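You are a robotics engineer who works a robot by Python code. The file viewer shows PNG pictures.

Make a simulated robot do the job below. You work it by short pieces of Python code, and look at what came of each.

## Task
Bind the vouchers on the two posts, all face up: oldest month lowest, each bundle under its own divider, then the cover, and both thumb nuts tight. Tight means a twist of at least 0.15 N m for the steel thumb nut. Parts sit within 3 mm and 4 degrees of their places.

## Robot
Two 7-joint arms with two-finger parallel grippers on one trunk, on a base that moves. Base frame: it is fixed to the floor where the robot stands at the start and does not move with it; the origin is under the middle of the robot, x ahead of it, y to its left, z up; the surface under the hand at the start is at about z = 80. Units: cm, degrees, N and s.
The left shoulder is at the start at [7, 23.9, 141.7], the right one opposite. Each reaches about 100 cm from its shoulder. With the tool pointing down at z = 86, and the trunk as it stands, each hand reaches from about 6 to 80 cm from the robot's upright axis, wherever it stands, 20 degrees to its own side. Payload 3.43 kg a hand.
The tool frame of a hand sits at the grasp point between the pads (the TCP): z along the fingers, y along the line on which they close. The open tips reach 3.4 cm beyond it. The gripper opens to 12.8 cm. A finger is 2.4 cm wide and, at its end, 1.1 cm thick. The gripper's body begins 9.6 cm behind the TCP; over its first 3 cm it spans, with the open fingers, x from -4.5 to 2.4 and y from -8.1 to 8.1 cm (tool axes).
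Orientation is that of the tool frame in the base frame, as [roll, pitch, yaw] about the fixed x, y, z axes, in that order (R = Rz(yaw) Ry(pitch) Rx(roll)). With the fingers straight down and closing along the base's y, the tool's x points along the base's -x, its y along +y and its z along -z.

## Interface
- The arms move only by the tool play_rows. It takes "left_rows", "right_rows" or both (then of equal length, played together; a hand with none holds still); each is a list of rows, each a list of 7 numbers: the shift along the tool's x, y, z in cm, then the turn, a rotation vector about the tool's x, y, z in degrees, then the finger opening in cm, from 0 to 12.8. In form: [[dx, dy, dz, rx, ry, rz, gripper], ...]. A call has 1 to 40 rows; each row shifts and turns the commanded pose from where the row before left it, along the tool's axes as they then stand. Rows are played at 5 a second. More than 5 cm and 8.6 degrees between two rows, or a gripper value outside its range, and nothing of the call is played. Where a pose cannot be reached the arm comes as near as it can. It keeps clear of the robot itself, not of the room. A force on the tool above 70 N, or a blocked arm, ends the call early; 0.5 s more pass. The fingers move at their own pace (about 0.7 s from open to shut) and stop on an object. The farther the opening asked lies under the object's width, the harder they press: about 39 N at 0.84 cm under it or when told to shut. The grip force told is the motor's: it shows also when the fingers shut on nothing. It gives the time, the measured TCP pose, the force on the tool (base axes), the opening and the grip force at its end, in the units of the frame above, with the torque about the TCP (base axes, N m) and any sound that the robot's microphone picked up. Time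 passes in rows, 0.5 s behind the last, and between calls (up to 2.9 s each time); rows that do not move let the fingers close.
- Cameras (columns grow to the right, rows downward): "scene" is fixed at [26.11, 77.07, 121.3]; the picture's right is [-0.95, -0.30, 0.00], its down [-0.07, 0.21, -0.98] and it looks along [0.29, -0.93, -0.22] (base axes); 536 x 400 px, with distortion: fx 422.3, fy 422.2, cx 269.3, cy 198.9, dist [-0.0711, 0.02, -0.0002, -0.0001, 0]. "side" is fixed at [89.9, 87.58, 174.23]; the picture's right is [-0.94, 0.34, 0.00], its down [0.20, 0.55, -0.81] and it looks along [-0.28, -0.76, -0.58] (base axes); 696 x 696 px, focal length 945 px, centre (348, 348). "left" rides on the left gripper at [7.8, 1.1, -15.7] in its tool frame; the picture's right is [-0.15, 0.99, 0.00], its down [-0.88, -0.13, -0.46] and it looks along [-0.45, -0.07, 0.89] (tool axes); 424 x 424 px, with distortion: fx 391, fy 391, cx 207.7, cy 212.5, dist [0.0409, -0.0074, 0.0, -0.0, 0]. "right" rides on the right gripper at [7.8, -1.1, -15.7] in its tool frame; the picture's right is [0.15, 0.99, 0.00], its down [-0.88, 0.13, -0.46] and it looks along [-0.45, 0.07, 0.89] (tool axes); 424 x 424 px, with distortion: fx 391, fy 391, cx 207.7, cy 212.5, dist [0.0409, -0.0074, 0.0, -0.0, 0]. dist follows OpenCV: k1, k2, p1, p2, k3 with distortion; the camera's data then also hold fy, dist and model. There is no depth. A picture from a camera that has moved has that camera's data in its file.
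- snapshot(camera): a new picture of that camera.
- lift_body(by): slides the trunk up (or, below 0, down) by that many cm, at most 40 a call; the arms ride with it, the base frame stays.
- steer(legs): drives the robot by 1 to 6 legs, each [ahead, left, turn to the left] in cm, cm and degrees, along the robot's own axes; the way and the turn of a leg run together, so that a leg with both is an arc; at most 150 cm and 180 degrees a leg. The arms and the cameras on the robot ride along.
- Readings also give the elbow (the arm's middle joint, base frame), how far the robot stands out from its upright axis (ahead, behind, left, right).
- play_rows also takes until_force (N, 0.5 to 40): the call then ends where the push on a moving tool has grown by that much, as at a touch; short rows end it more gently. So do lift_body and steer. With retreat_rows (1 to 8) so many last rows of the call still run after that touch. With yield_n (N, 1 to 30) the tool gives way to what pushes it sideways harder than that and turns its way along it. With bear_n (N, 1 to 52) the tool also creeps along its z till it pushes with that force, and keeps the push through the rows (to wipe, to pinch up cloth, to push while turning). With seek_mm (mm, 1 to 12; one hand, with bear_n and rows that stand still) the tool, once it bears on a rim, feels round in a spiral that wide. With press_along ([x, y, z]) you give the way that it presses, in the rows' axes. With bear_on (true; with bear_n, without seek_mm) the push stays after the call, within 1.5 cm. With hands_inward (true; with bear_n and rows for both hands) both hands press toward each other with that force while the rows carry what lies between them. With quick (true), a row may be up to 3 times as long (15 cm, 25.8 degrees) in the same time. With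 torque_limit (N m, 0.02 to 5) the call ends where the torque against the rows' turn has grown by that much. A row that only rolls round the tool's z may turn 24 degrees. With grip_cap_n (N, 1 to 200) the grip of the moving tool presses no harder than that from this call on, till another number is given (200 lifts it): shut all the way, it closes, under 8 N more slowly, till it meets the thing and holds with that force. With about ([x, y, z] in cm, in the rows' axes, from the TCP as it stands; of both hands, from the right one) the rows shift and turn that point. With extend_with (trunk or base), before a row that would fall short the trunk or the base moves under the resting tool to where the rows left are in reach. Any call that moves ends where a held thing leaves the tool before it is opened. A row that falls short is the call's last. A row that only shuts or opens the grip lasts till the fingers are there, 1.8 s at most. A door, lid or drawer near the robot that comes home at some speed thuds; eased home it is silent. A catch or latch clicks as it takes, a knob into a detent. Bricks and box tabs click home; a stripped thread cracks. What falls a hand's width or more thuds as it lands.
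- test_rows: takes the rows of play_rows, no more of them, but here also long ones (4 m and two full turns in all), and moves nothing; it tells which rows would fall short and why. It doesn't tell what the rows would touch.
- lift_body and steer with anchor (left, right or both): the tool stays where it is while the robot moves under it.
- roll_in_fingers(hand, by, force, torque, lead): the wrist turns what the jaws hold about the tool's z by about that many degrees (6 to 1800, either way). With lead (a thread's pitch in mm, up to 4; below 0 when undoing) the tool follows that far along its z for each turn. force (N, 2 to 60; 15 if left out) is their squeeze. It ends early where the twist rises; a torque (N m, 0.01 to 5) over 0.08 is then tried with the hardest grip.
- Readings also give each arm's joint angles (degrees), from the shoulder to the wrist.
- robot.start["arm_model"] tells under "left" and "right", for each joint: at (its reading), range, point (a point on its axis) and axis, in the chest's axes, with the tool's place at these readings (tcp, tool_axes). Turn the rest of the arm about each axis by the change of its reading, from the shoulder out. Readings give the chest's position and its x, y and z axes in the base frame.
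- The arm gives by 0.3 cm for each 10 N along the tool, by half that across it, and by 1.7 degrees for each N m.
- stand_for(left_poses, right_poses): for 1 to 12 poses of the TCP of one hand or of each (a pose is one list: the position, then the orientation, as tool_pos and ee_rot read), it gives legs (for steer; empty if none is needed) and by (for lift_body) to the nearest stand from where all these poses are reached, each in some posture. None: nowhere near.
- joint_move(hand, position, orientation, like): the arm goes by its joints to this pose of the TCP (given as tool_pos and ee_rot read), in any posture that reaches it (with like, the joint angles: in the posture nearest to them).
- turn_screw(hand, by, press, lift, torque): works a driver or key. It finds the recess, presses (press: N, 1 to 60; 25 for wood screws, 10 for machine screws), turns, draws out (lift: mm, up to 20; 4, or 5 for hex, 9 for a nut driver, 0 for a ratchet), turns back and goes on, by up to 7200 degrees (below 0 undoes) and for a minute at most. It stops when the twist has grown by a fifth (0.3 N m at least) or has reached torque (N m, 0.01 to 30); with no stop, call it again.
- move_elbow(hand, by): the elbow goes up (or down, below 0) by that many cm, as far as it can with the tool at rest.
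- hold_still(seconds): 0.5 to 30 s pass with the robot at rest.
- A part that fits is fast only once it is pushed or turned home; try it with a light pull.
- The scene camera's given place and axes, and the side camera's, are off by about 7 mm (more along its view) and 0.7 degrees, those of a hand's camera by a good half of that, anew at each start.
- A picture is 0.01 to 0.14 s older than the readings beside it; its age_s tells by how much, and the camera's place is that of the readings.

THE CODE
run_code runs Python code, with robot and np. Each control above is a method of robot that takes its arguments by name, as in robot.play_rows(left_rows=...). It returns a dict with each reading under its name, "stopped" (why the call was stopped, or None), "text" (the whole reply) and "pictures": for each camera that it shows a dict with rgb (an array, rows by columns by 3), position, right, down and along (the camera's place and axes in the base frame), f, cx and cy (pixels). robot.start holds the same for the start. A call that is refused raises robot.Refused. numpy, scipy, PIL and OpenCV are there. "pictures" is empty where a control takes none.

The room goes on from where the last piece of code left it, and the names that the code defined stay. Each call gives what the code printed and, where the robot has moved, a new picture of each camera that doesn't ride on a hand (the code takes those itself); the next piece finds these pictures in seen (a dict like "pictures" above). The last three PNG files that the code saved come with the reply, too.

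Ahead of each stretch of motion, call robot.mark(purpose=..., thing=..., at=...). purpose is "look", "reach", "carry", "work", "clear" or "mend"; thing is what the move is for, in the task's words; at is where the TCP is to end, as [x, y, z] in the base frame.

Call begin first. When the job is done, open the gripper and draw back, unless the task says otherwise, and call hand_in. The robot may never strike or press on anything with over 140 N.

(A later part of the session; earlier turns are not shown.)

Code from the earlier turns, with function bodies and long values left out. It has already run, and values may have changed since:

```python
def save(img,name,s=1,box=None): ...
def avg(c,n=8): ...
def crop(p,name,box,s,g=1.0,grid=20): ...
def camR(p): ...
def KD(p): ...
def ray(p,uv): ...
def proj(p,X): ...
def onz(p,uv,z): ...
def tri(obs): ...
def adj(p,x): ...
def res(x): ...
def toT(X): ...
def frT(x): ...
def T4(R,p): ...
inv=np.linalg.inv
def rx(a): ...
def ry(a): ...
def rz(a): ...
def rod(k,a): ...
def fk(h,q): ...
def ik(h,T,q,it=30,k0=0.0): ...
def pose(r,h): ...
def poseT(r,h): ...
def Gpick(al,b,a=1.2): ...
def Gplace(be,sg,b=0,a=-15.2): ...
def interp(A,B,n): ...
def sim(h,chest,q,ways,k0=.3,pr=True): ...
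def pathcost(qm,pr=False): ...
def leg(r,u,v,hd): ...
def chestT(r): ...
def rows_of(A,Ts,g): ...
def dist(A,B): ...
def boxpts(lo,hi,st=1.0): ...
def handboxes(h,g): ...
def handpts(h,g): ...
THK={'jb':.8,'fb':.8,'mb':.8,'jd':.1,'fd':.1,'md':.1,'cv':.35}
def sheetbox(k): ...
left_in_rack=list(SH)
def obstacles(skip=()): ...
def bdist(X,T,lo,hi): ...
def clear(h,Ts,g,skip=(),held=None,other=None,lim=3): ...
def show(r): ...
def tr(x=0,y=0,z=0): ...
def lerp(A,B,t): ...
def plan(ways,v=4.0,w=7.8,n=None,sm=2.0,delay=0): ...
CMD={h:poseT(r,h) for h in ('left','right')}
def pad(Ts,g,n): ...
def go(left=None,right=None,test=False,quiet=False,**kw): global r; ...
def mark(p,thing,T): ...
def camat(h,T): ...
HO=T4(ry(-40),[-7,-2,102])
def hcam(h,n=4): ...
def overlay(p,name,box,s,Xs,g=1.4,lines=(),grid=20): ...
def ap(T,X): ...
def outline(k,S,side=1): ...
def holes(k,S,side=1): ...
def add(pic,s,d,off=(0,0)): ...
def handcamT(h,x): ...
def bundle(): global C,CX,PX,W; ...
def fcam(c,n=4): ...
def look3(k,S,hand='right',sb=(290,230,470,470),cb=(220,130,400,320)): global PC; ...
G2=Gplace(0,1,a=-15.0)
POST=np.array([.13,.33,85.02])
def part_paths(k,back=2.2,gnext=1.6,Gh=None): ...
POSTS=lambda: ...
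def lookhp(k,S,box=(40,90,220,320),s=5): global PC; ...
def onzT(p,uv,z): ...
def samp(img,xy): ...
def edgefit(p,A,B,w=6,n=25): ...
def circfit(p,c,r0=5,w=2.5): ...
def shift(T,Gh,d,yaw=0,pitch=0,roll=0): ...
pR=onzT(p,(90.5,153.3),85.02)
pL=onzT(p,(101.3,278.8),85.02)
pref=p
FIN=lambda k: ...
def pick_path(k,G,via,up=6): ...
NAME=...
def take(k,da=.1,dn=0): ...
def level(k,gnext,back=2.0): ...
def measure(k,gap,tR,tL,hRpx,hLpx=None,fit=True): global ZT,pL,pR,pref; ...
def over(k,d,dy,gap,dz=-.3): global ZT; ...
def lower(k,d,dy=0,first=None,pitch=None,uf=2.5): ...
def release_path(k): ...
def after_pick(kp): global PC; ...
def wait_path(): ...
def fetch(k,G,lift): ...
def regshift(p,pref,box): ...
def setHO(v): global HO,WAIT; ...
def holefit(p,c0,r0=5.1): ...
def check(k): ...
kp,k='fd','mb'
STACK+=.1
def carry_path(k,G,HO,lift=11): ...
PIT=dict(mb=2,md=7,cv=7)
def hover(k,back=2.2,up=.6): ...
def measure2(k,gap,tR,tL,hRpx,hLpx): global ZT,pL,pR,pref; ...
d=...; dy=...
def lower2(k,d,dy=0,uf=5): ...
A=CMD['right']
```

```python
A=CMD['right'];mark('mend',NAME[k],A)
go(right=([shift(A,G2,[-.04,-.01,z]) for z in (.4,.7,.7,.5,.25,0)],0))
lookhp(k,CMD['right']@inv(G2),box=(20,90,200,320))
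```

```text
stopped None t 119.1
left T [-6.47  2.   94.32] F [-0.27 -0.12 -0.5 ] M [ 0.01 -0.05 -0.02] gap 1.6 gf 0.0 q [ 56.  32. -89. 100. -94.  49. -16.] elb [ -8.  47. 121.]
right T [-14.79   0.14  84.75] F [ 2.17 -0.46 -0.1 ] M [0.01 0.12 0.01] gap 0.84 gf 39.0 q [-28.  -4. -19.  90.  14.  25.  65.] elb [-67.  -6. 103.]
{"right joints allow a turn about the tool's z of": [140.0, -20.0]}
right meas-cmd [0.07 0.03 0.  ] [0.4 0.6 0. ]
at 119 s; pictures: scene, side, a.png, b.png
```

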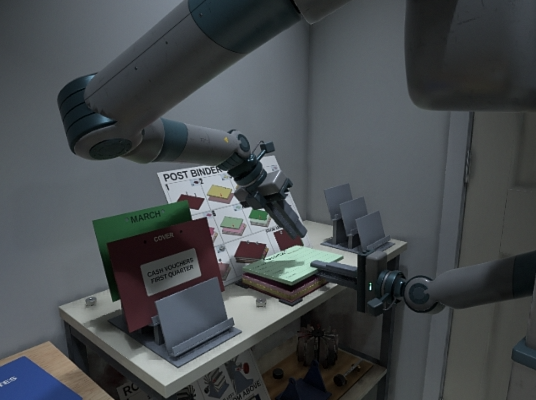

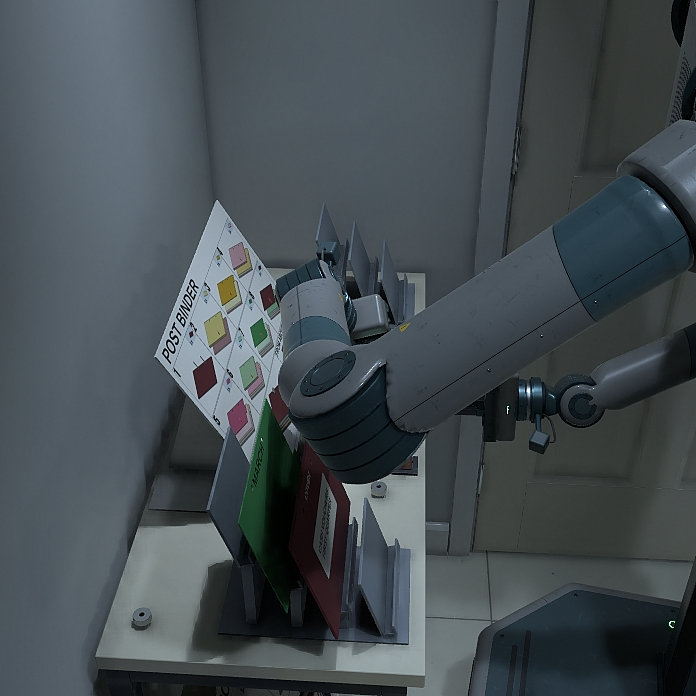

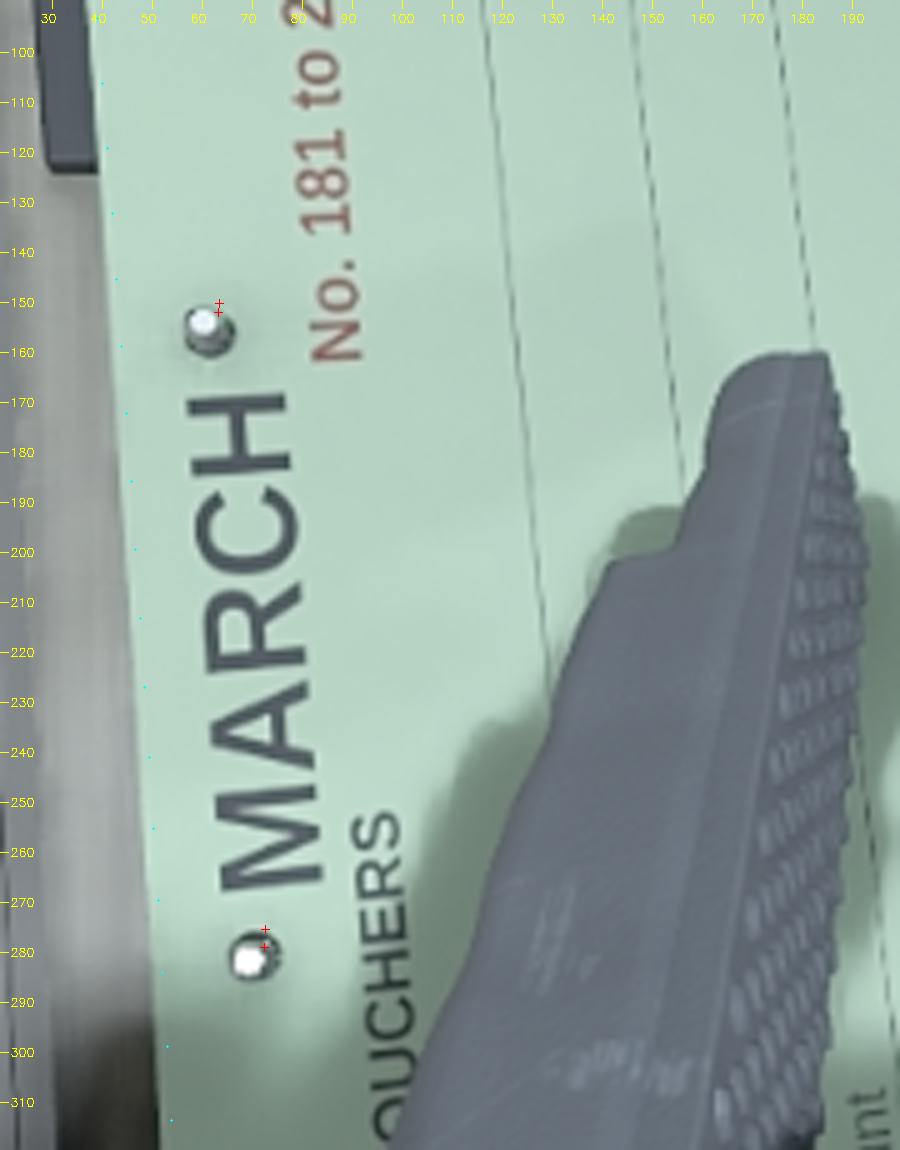

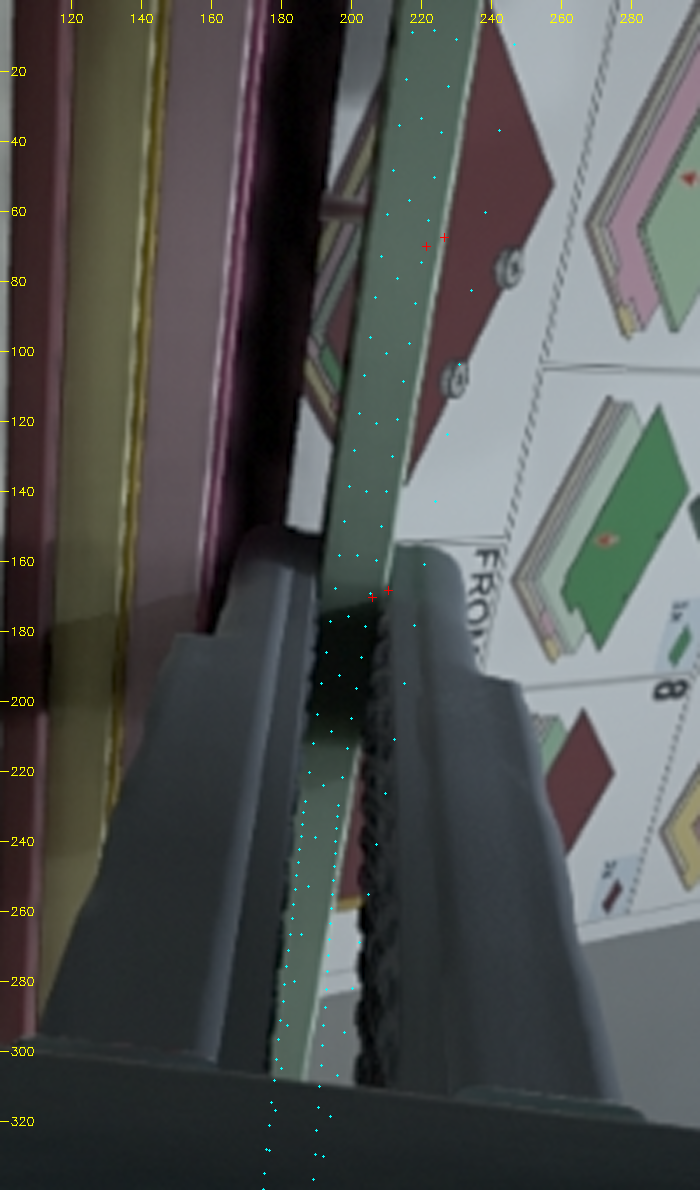

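```python
kp,k='mb','md';G=Gpick(48,-3)
pl=pick_path(k,G,[(.5,[-3,9,105.5])]);pr_,go_=release_path(kp)
import io,contextlib
def clear_ok(*a,lo=.6,**kw):
    f=io.StringIO()
    with contextlib.redirect_stdout(f):clear(*a,**kw)
    s=f.getvalue();print(s,end='');d=eval(s[s.index('{'):]);return all(v[0]>=(1.5 if n[0]=='body' else lo) for n,v in d.items())
if clear_ok('left',pl,2.2,lim=3.5):
    mark('reach',NAME[k],pl[-1])
    go(left=([CMD['left']]+pl,[1.6]+[2.2]*len(pl)),right=(pr_,go_));after_pick(kp)
```

```text
left clearance {('tip', 'md'): (0.9, 8), ('fin', 'md'): (1.1, 15), ('tip', 'backjd'): (2.0, 15), ('fin', 'backjd'): (1.3, 15), ('tip', 'backmd'): (1.5, 15), ('tip', 'cv'): (2.1, 15)}
stopped None t 123.2
left T [  4.31  30.97 102.3 ] F [ 0.25 -0.33  0.5 ] M [0.   0.04 0.01] gap 2.17 gf 0.0 q [ 56.  60. -75.  91. -60.  65. -60.] elb [-17.  65. 129.]
right T [-18.37   0.33  84.8 ] F [ 0.64  0.28 -0.1 ] M [-0.01  0.06 -0.02] gap 1.64 gf 0.0 q [-32.  -3. -20.  92.  14.  27.  65.] elb [-70.  -7. 104.]
{"left joints allow a turn about the tool's z of": [110.0, -260.0], "right joints allow a turn about the tool's z of": [140.0, -10.0]}
left meas-cmd [-0.3   0.09 -0.17] [-0.05  0.62 -0.05]
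right meas-cmd [0.1  0.22 0.05] [-0.1  0.3 -0.1]
at 123 s; pictures: scene, side, a.png, b.png, c.png
```

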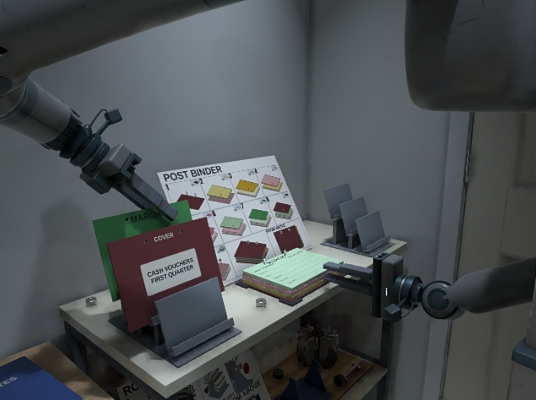

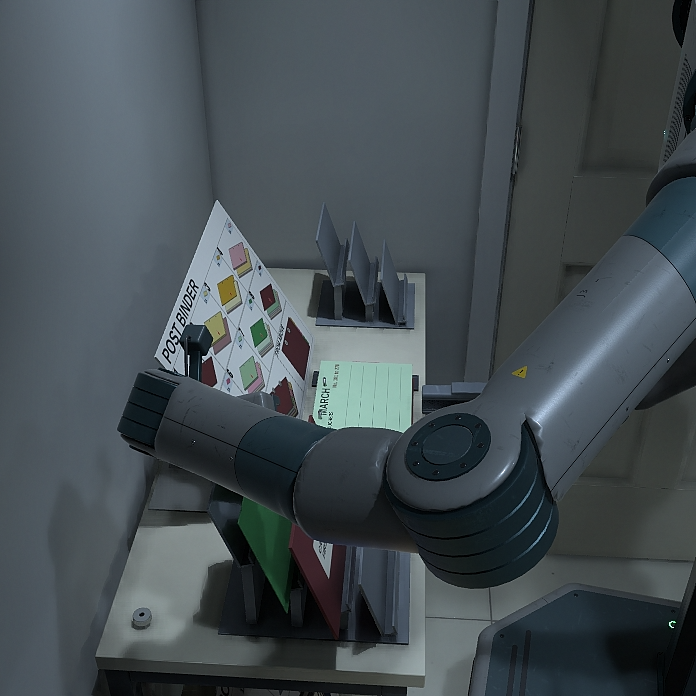

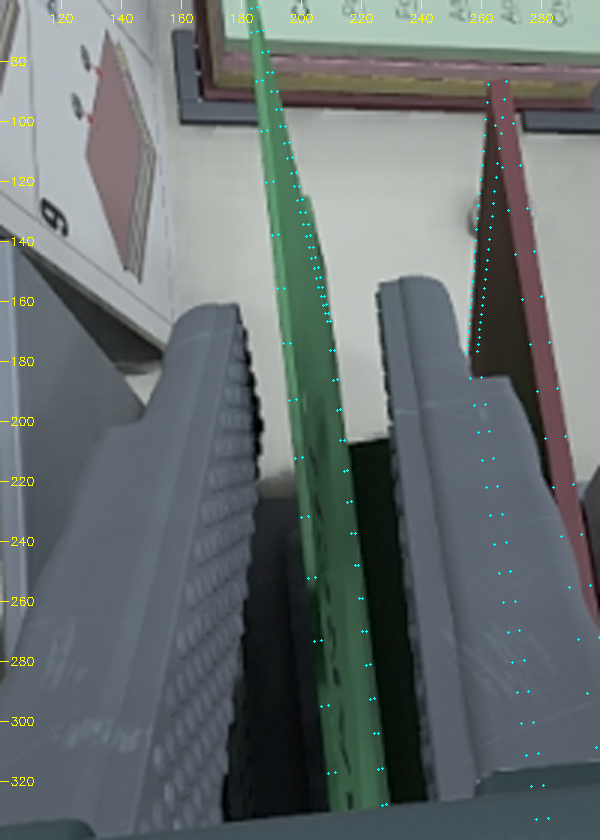

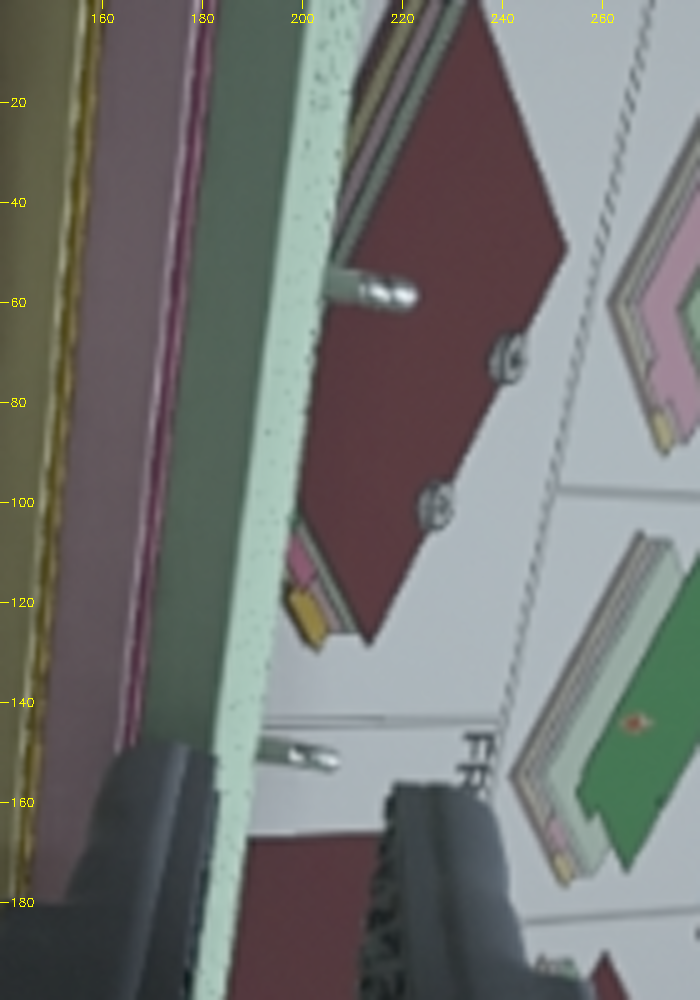

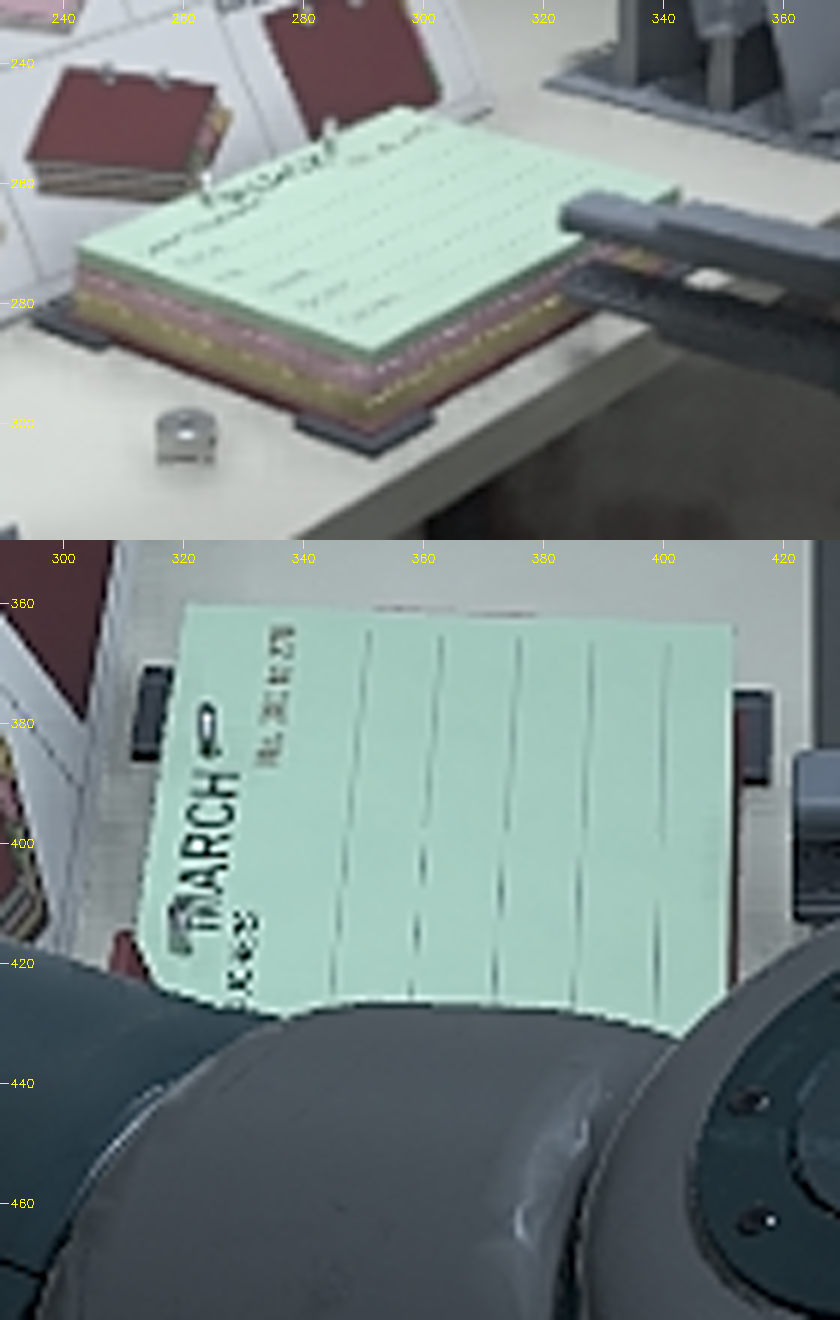

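```python
STACK+=.94
left_in_rack.remove(k);ok=clear_ok('left',carry_path(k,G,HO,6),.1,lim=3);left_in_rack.append(k)
if ok: fetch(k,G,6)
```

```text
left clearance {('tip', 'backmd'): (1.9, 0), ('fin', 'backjd'): (2.3, 0)}
left clearance {('sheet', 'lipjd'): (2.6, 0), ('sheet', 'backmd'): (0.1, 0), ('sheet', 'lipmd'): (2.4, 0)}
stopped None t 123.7
left T [  4.34  31.   102.28] F [-0.71  0.12 -0.5 ] M [ 0.06 -0.02  0.01] gap 0.12 gf 39.2 q [ 56.  60. -75.  90. -60.  65. -60.] elb [-17.  65. 129.]
right T [-18.37   0.33  84.81] F [ 0.43  0.52 -0.2 ] M [ 0.01  0.01 -0.01] gap 1.64 gf 0.0 q [-32.  -3. -20.  92.  14.  27.  65.] elb [-70.  -7. 104.]
{'left_mean force': [-0.07, -0.02, -0.02], 'right_mean force': [0.12, 0.1, 0.01], "left joints allow a turn about the tool's z of": [110.0, -260.0]}
left meas-cmd [-0.27  0.12 -0.19] [-0.22  0.49  0.02]
stopped None t 127.4
left T [ -6.27  -4.85 102.93] F [ 0.03 -0.31  0.  ] M [0.01 0.01 0.05] gap 0.11 gf 39.2 q [ 57.  23. -80.  84. -59.  60. -21.] elb [ -7.  41. 120.]
right T [-22.03  -1.98  89.32] F [-0.05 -0.13  1.4 ] M [0.02 0.01 0.  ] gap 2.43 gf 0.1 q [-17.   0. -26.  62.   7.  86.  74.] elb [-61. -11. 100.]
{"left joints allow a turn about the tool's z of": [160.0, -250.0], "right joints allow a turn about the tool's z of": [120.0, -70.0]}
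left meas-cmd [-0.19  0.15  0.16] [-0.03  0.36 -0.04]
right meas-cmd [ 0.07  0.02 -0.02] [ 0.   0.5 -0.1]
at 127 s; pictures: scene, side, a.png, b.png, c.png
```

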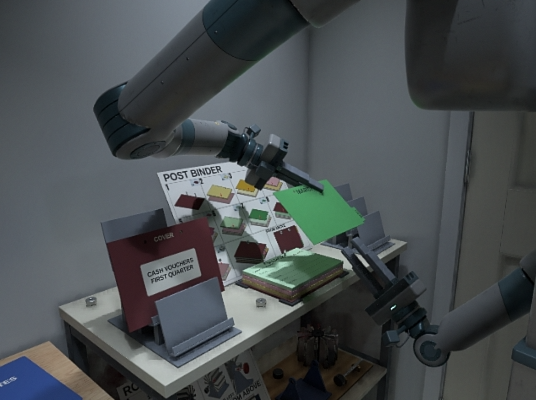

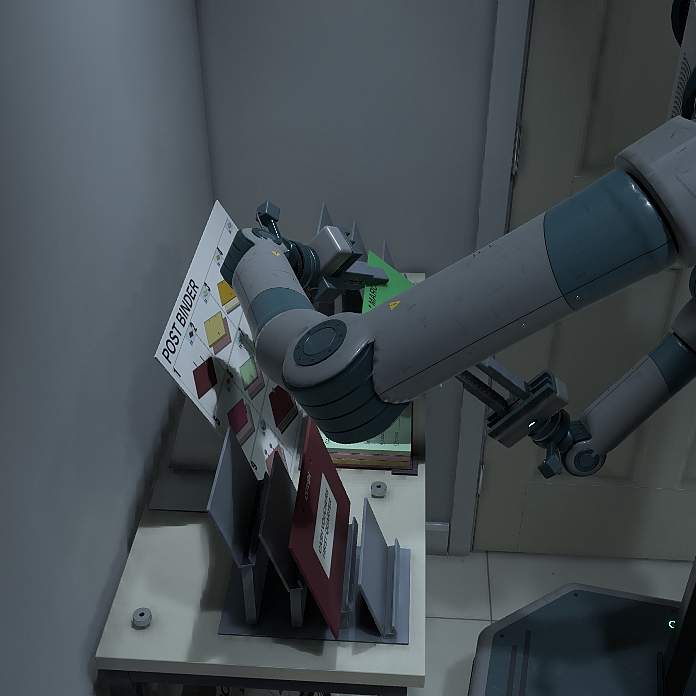

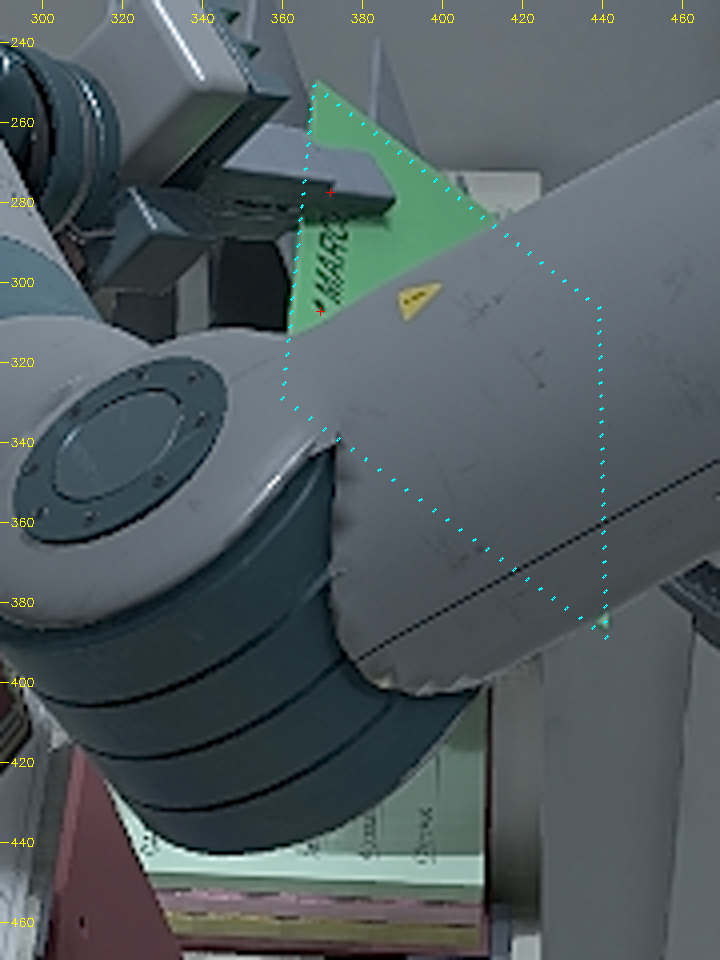

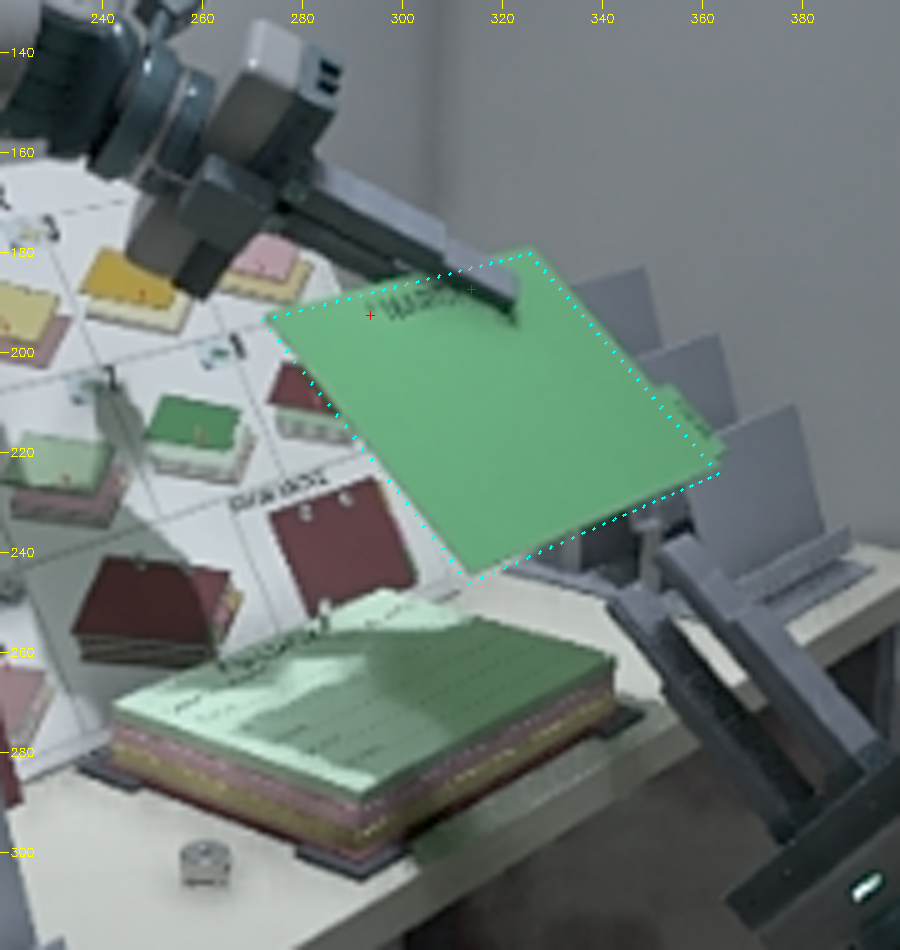

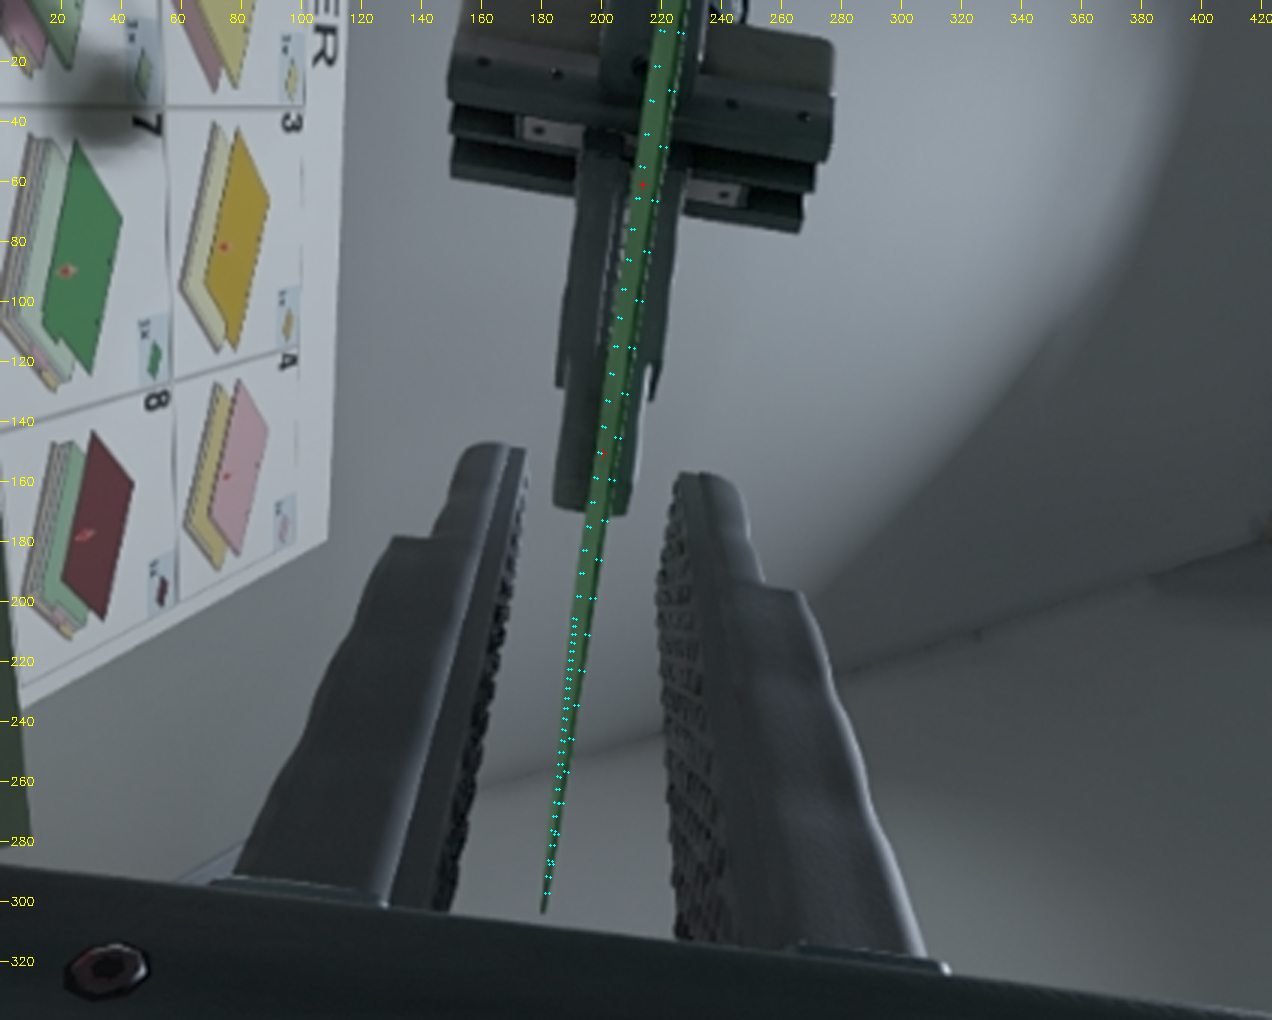

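```python
PIT.update(md=6,cv=5.3)
if take(k,.3,.05): level(k,1.6)
crop(PC['right'],'c.png',(150,30,240,80),12,1.3,10);
```

```text
stopped None t 129.3
left T [ -6.25  -4.9  102.79] F [ 1.26  0.12 -2.4 ] M [ 0.05 -0.23  0.  ] gap 0.12 gf 38.9 q [ 57.  23. -80.  85. -59.  60. -21.] elb [ -7.  41. 120.]
right T [-18.46  -2.03  92.64] F [-1.42  0.25  1.6 ] M [-0.07 -0.21 -0.08] gap 0.02 gf 37.5 q [-17.   0. -25.  69.   7.  78.  74.] elb [-60. -11. 100.]
{"right joints allow a turn about the tool's z of": [120.0, -60.0]}
right meas-cmd [-0.17 -0.03  0.05] [ 0.2 -0.  -0.2]
left clearance {}
right clearance {('sheet', 'otip0'): (1.4, 1), ('sheet', 'otip1'): (1.5, 0), ('sheet', 'ofin0'): (1.4, 0), ('sheet', 'ofin1'): (1.5, 0), ('sheet', 'posts'): (1.0, 11)}
stopped None t 133.1
left T [-6.58  1.95 94.06] F [-0.95 -0.31 -0.2 ] M [-0.04 -0.02 -0.01] gap 1.57 gf 0.1 q [ 59.  32. -93. 100. -93.  45. -15.] elb [ -7.  47. 123.]
right T [-16.8    0.54  87.74] F [ 0.5   0.11 -1.3 ] M [0.01 0.02 0.01] gap 0.02 gf 37.9 q [-33.  -6. -18. 100.  15.  16.  61.] elb [-71.  -5. 105.]
{"left joints allow a turn about the tool's z of": [150.0, -190.0], "right joints allow a turn about the tool's z of": [160.0, 0.0]}
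left meas-cmd [-0.38 -0.05  0.06] [-0.04  0.47  0.08]
right meas-cmd [-0.01  0.09  0.05] [-0.   0.1  0.1]
at 133 s; pictures: scene, side, a.png, b.png, c.png
```

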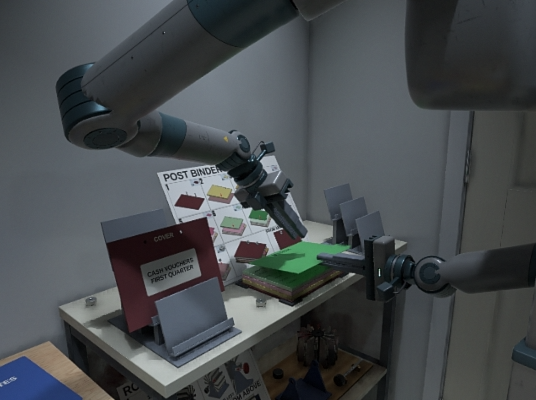

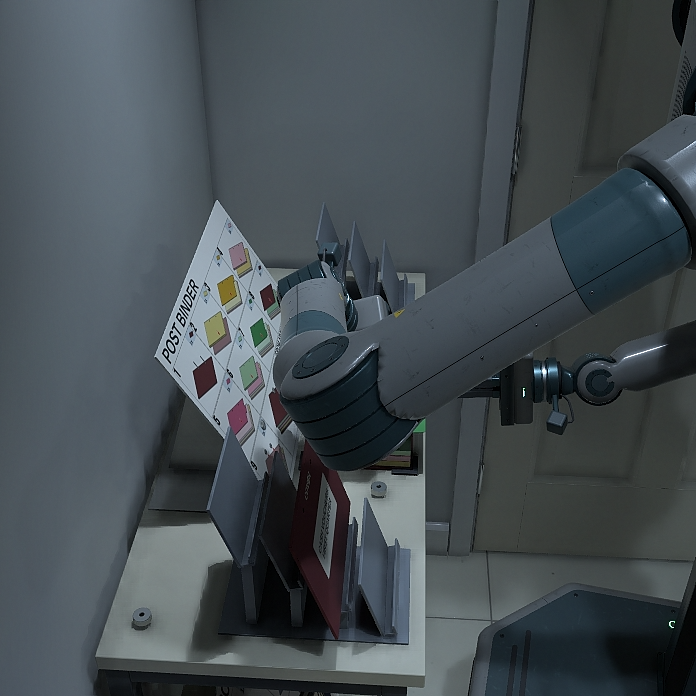

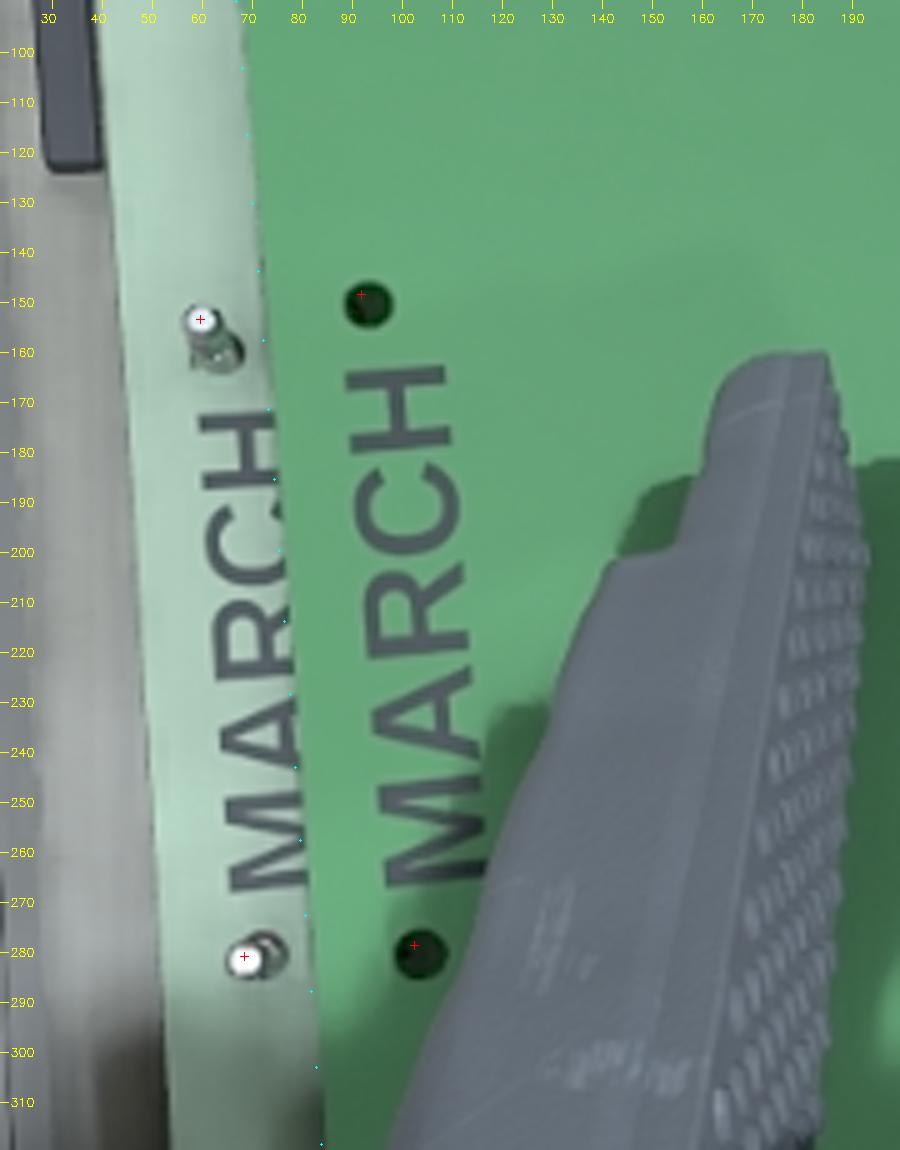

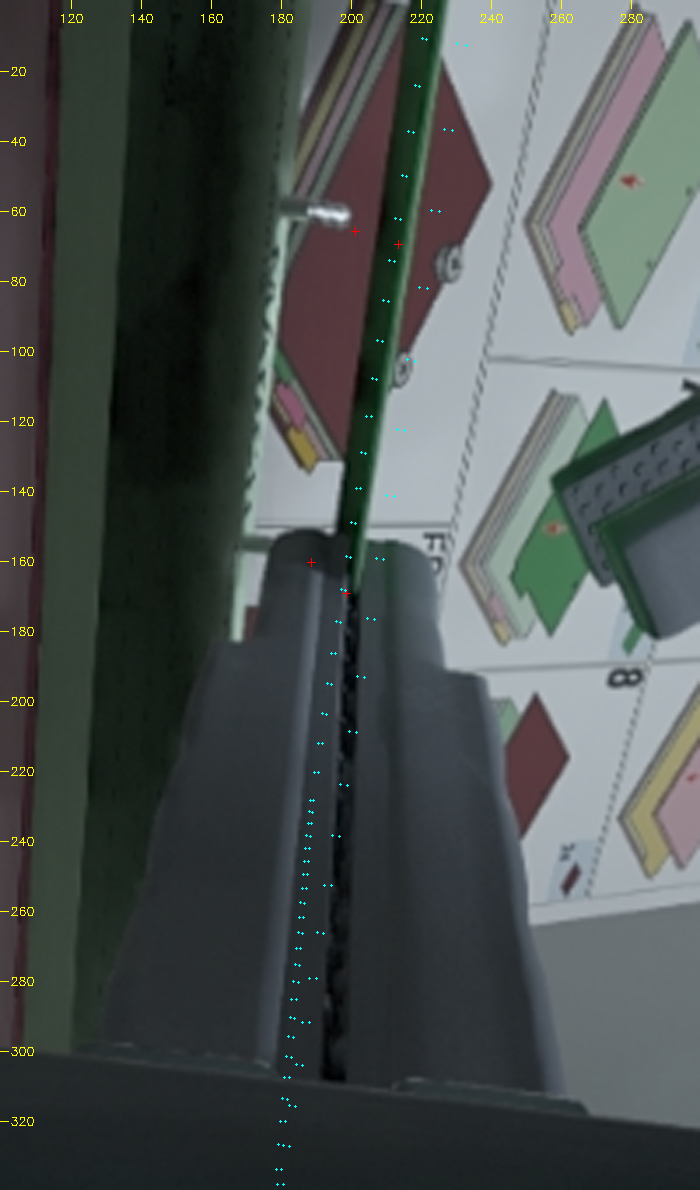

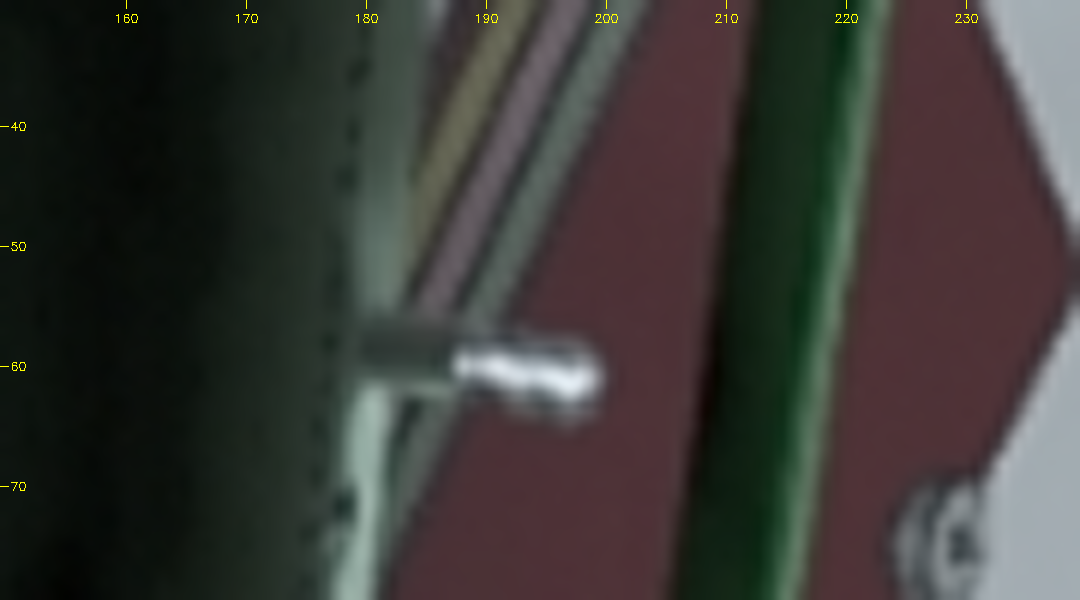

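```python
d,dy=measure2(k,.87,(60,153.5),(68.6,281.6),(93.2,150.4),(103.6,280.5))
if abs(dy)<.4:dy=0
if abs(d[0]-2)<.4 and abs(d[1])<.7 and abs(dy)<1.5: d,dy=over(k,d,dy,.87,dz=-.45)
```

```text
tips [ 59.85 153.55] 2.3383460041486357 [ 68.65 281.65] 2.7730710557010863
[ 0.12 -3.66 85.02] [ 0.12  4.38 85.02]
[103.61 280.47] 5.30663196049908 [ 2.04 -0.19]
[ 93.28 150.52] 4.8211498208518995 [ 2.05 -0.2 ]
move [ 2.05 -0.19] 0.07992800572213887
stopped None t 134.2
left T [-6.56  1.97 94.04] F [-0.52  0.43  1.1 ] M [ 0.01  0.04 -0.01] gap 1.57 gf 0.0 q [ 59.  32. -93. 100. -93.  45. -15.] elb [ -7.  47. 123.]
right T [-14.81   0.35  87.23] F [-0.04  0.09  0.1 ] M [-0.02  0.04 -0.01] gap 0.02 gf 38.1 q [-31.  -7. -18.  98.  15.  15.  61.] elb [-69.  -5. 104.]
{"right joints allow a turn about the tool's z of": [160.0, 0.0]}
right meas-cmd [-0.07  0.09 -0.01] [0.1 0.1 0.1]
[ 67.89 280.88] [ 69.55 279.93] 4.98 [0.1  0.04]
[ 58.93 150.15] [ 59.84 149.41] 5.21 [0.06 0.05]
reg [ 0.17 -0.81] 0.9823713344618472 move [0.08 0.04] -0.28486811696269326
at 134 s; pictures: scene, side, a.png, b.png, c.png
```

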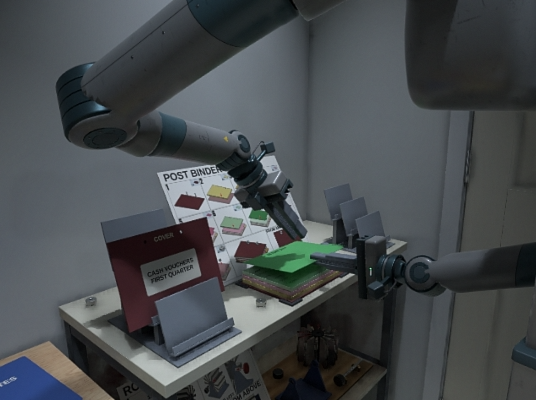

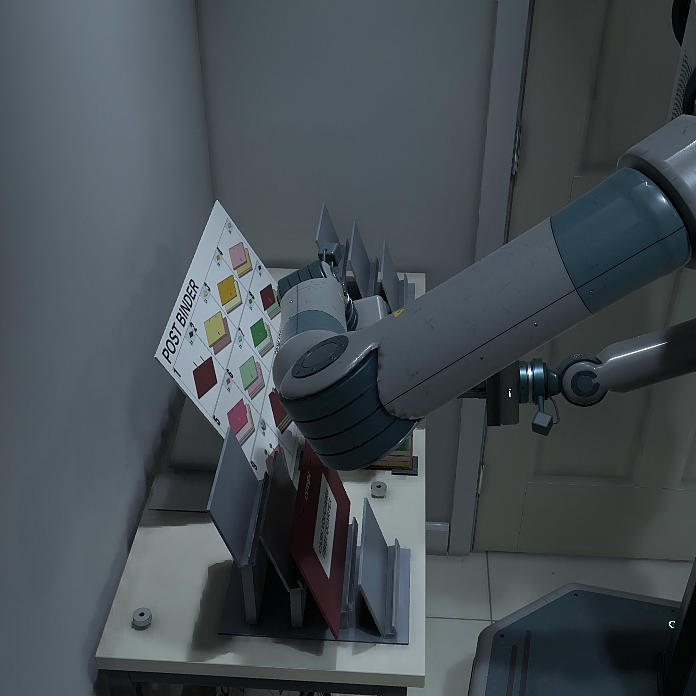

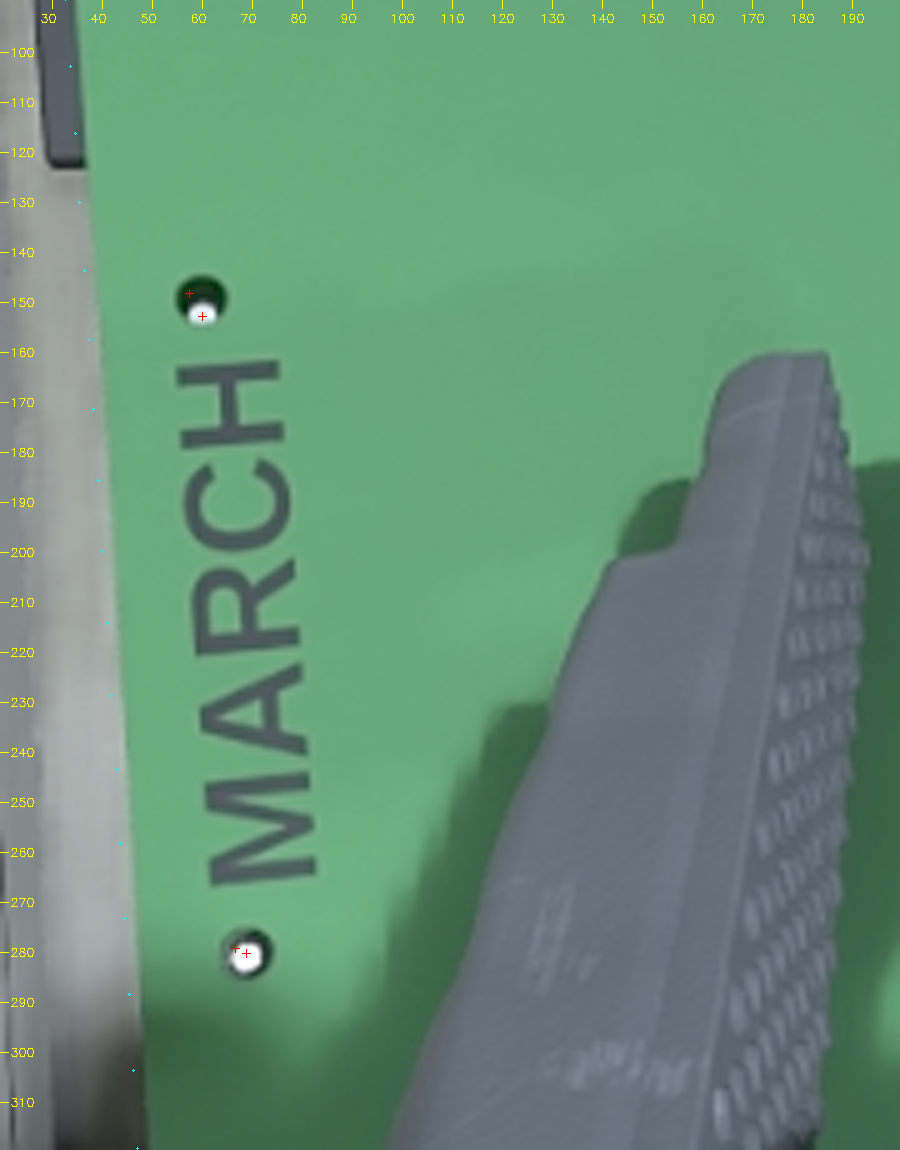

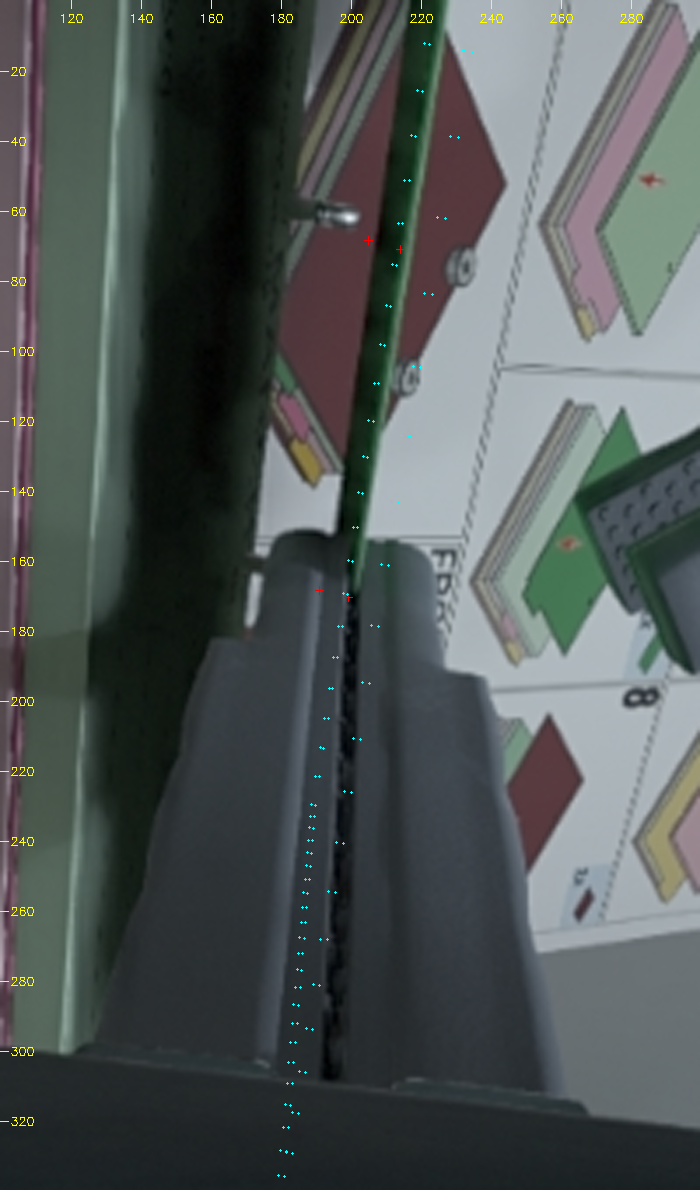

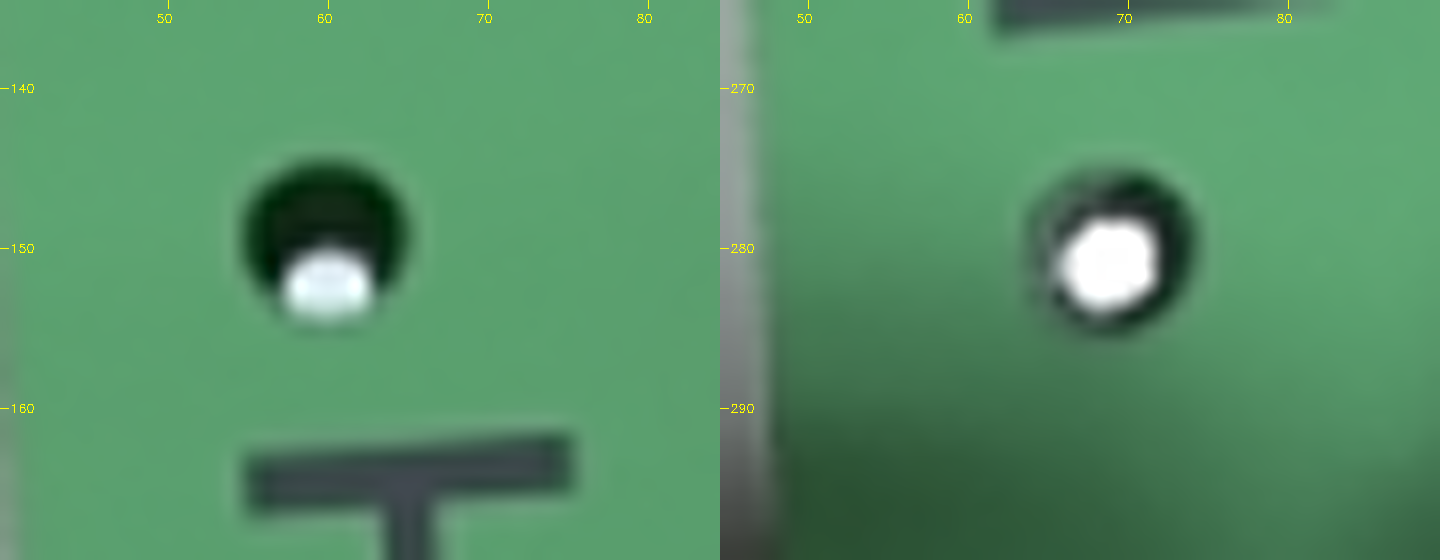

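```python
lower2(k,[.03,.015])
```

```text
total 1.5125301739047785 ztcp 85.72539677511001
stopped None t 136.1
left T [-6.59  1.98 94.05] F [ 0.21 -0.23  0.2 ] M [0.03 0.   0.02] gap 1.57 gf 0.1 q [ 59.  32. -93. 100. -93.  45. -15.] elb [ -7.  47. 123.]
right T [-14.69   0.28  85.59] F [-2.08  0.5   0.7 ] M [ 0.02 -0.21 -0.04] gap 0.02 gf 37.5 q [-29.  -6. -18.  95.  15.  18.  62.] elb [-68.  -5. 103.]
{"right joints allow a turn about the tool's z of": [150.0, -10.0]}
right meas-cmd [ 0.02  0.01 -0.14] [ 0.1 -0.2 -0. ]
at 136 s; pictures: scene, side, a.png, b.png, c.png
```

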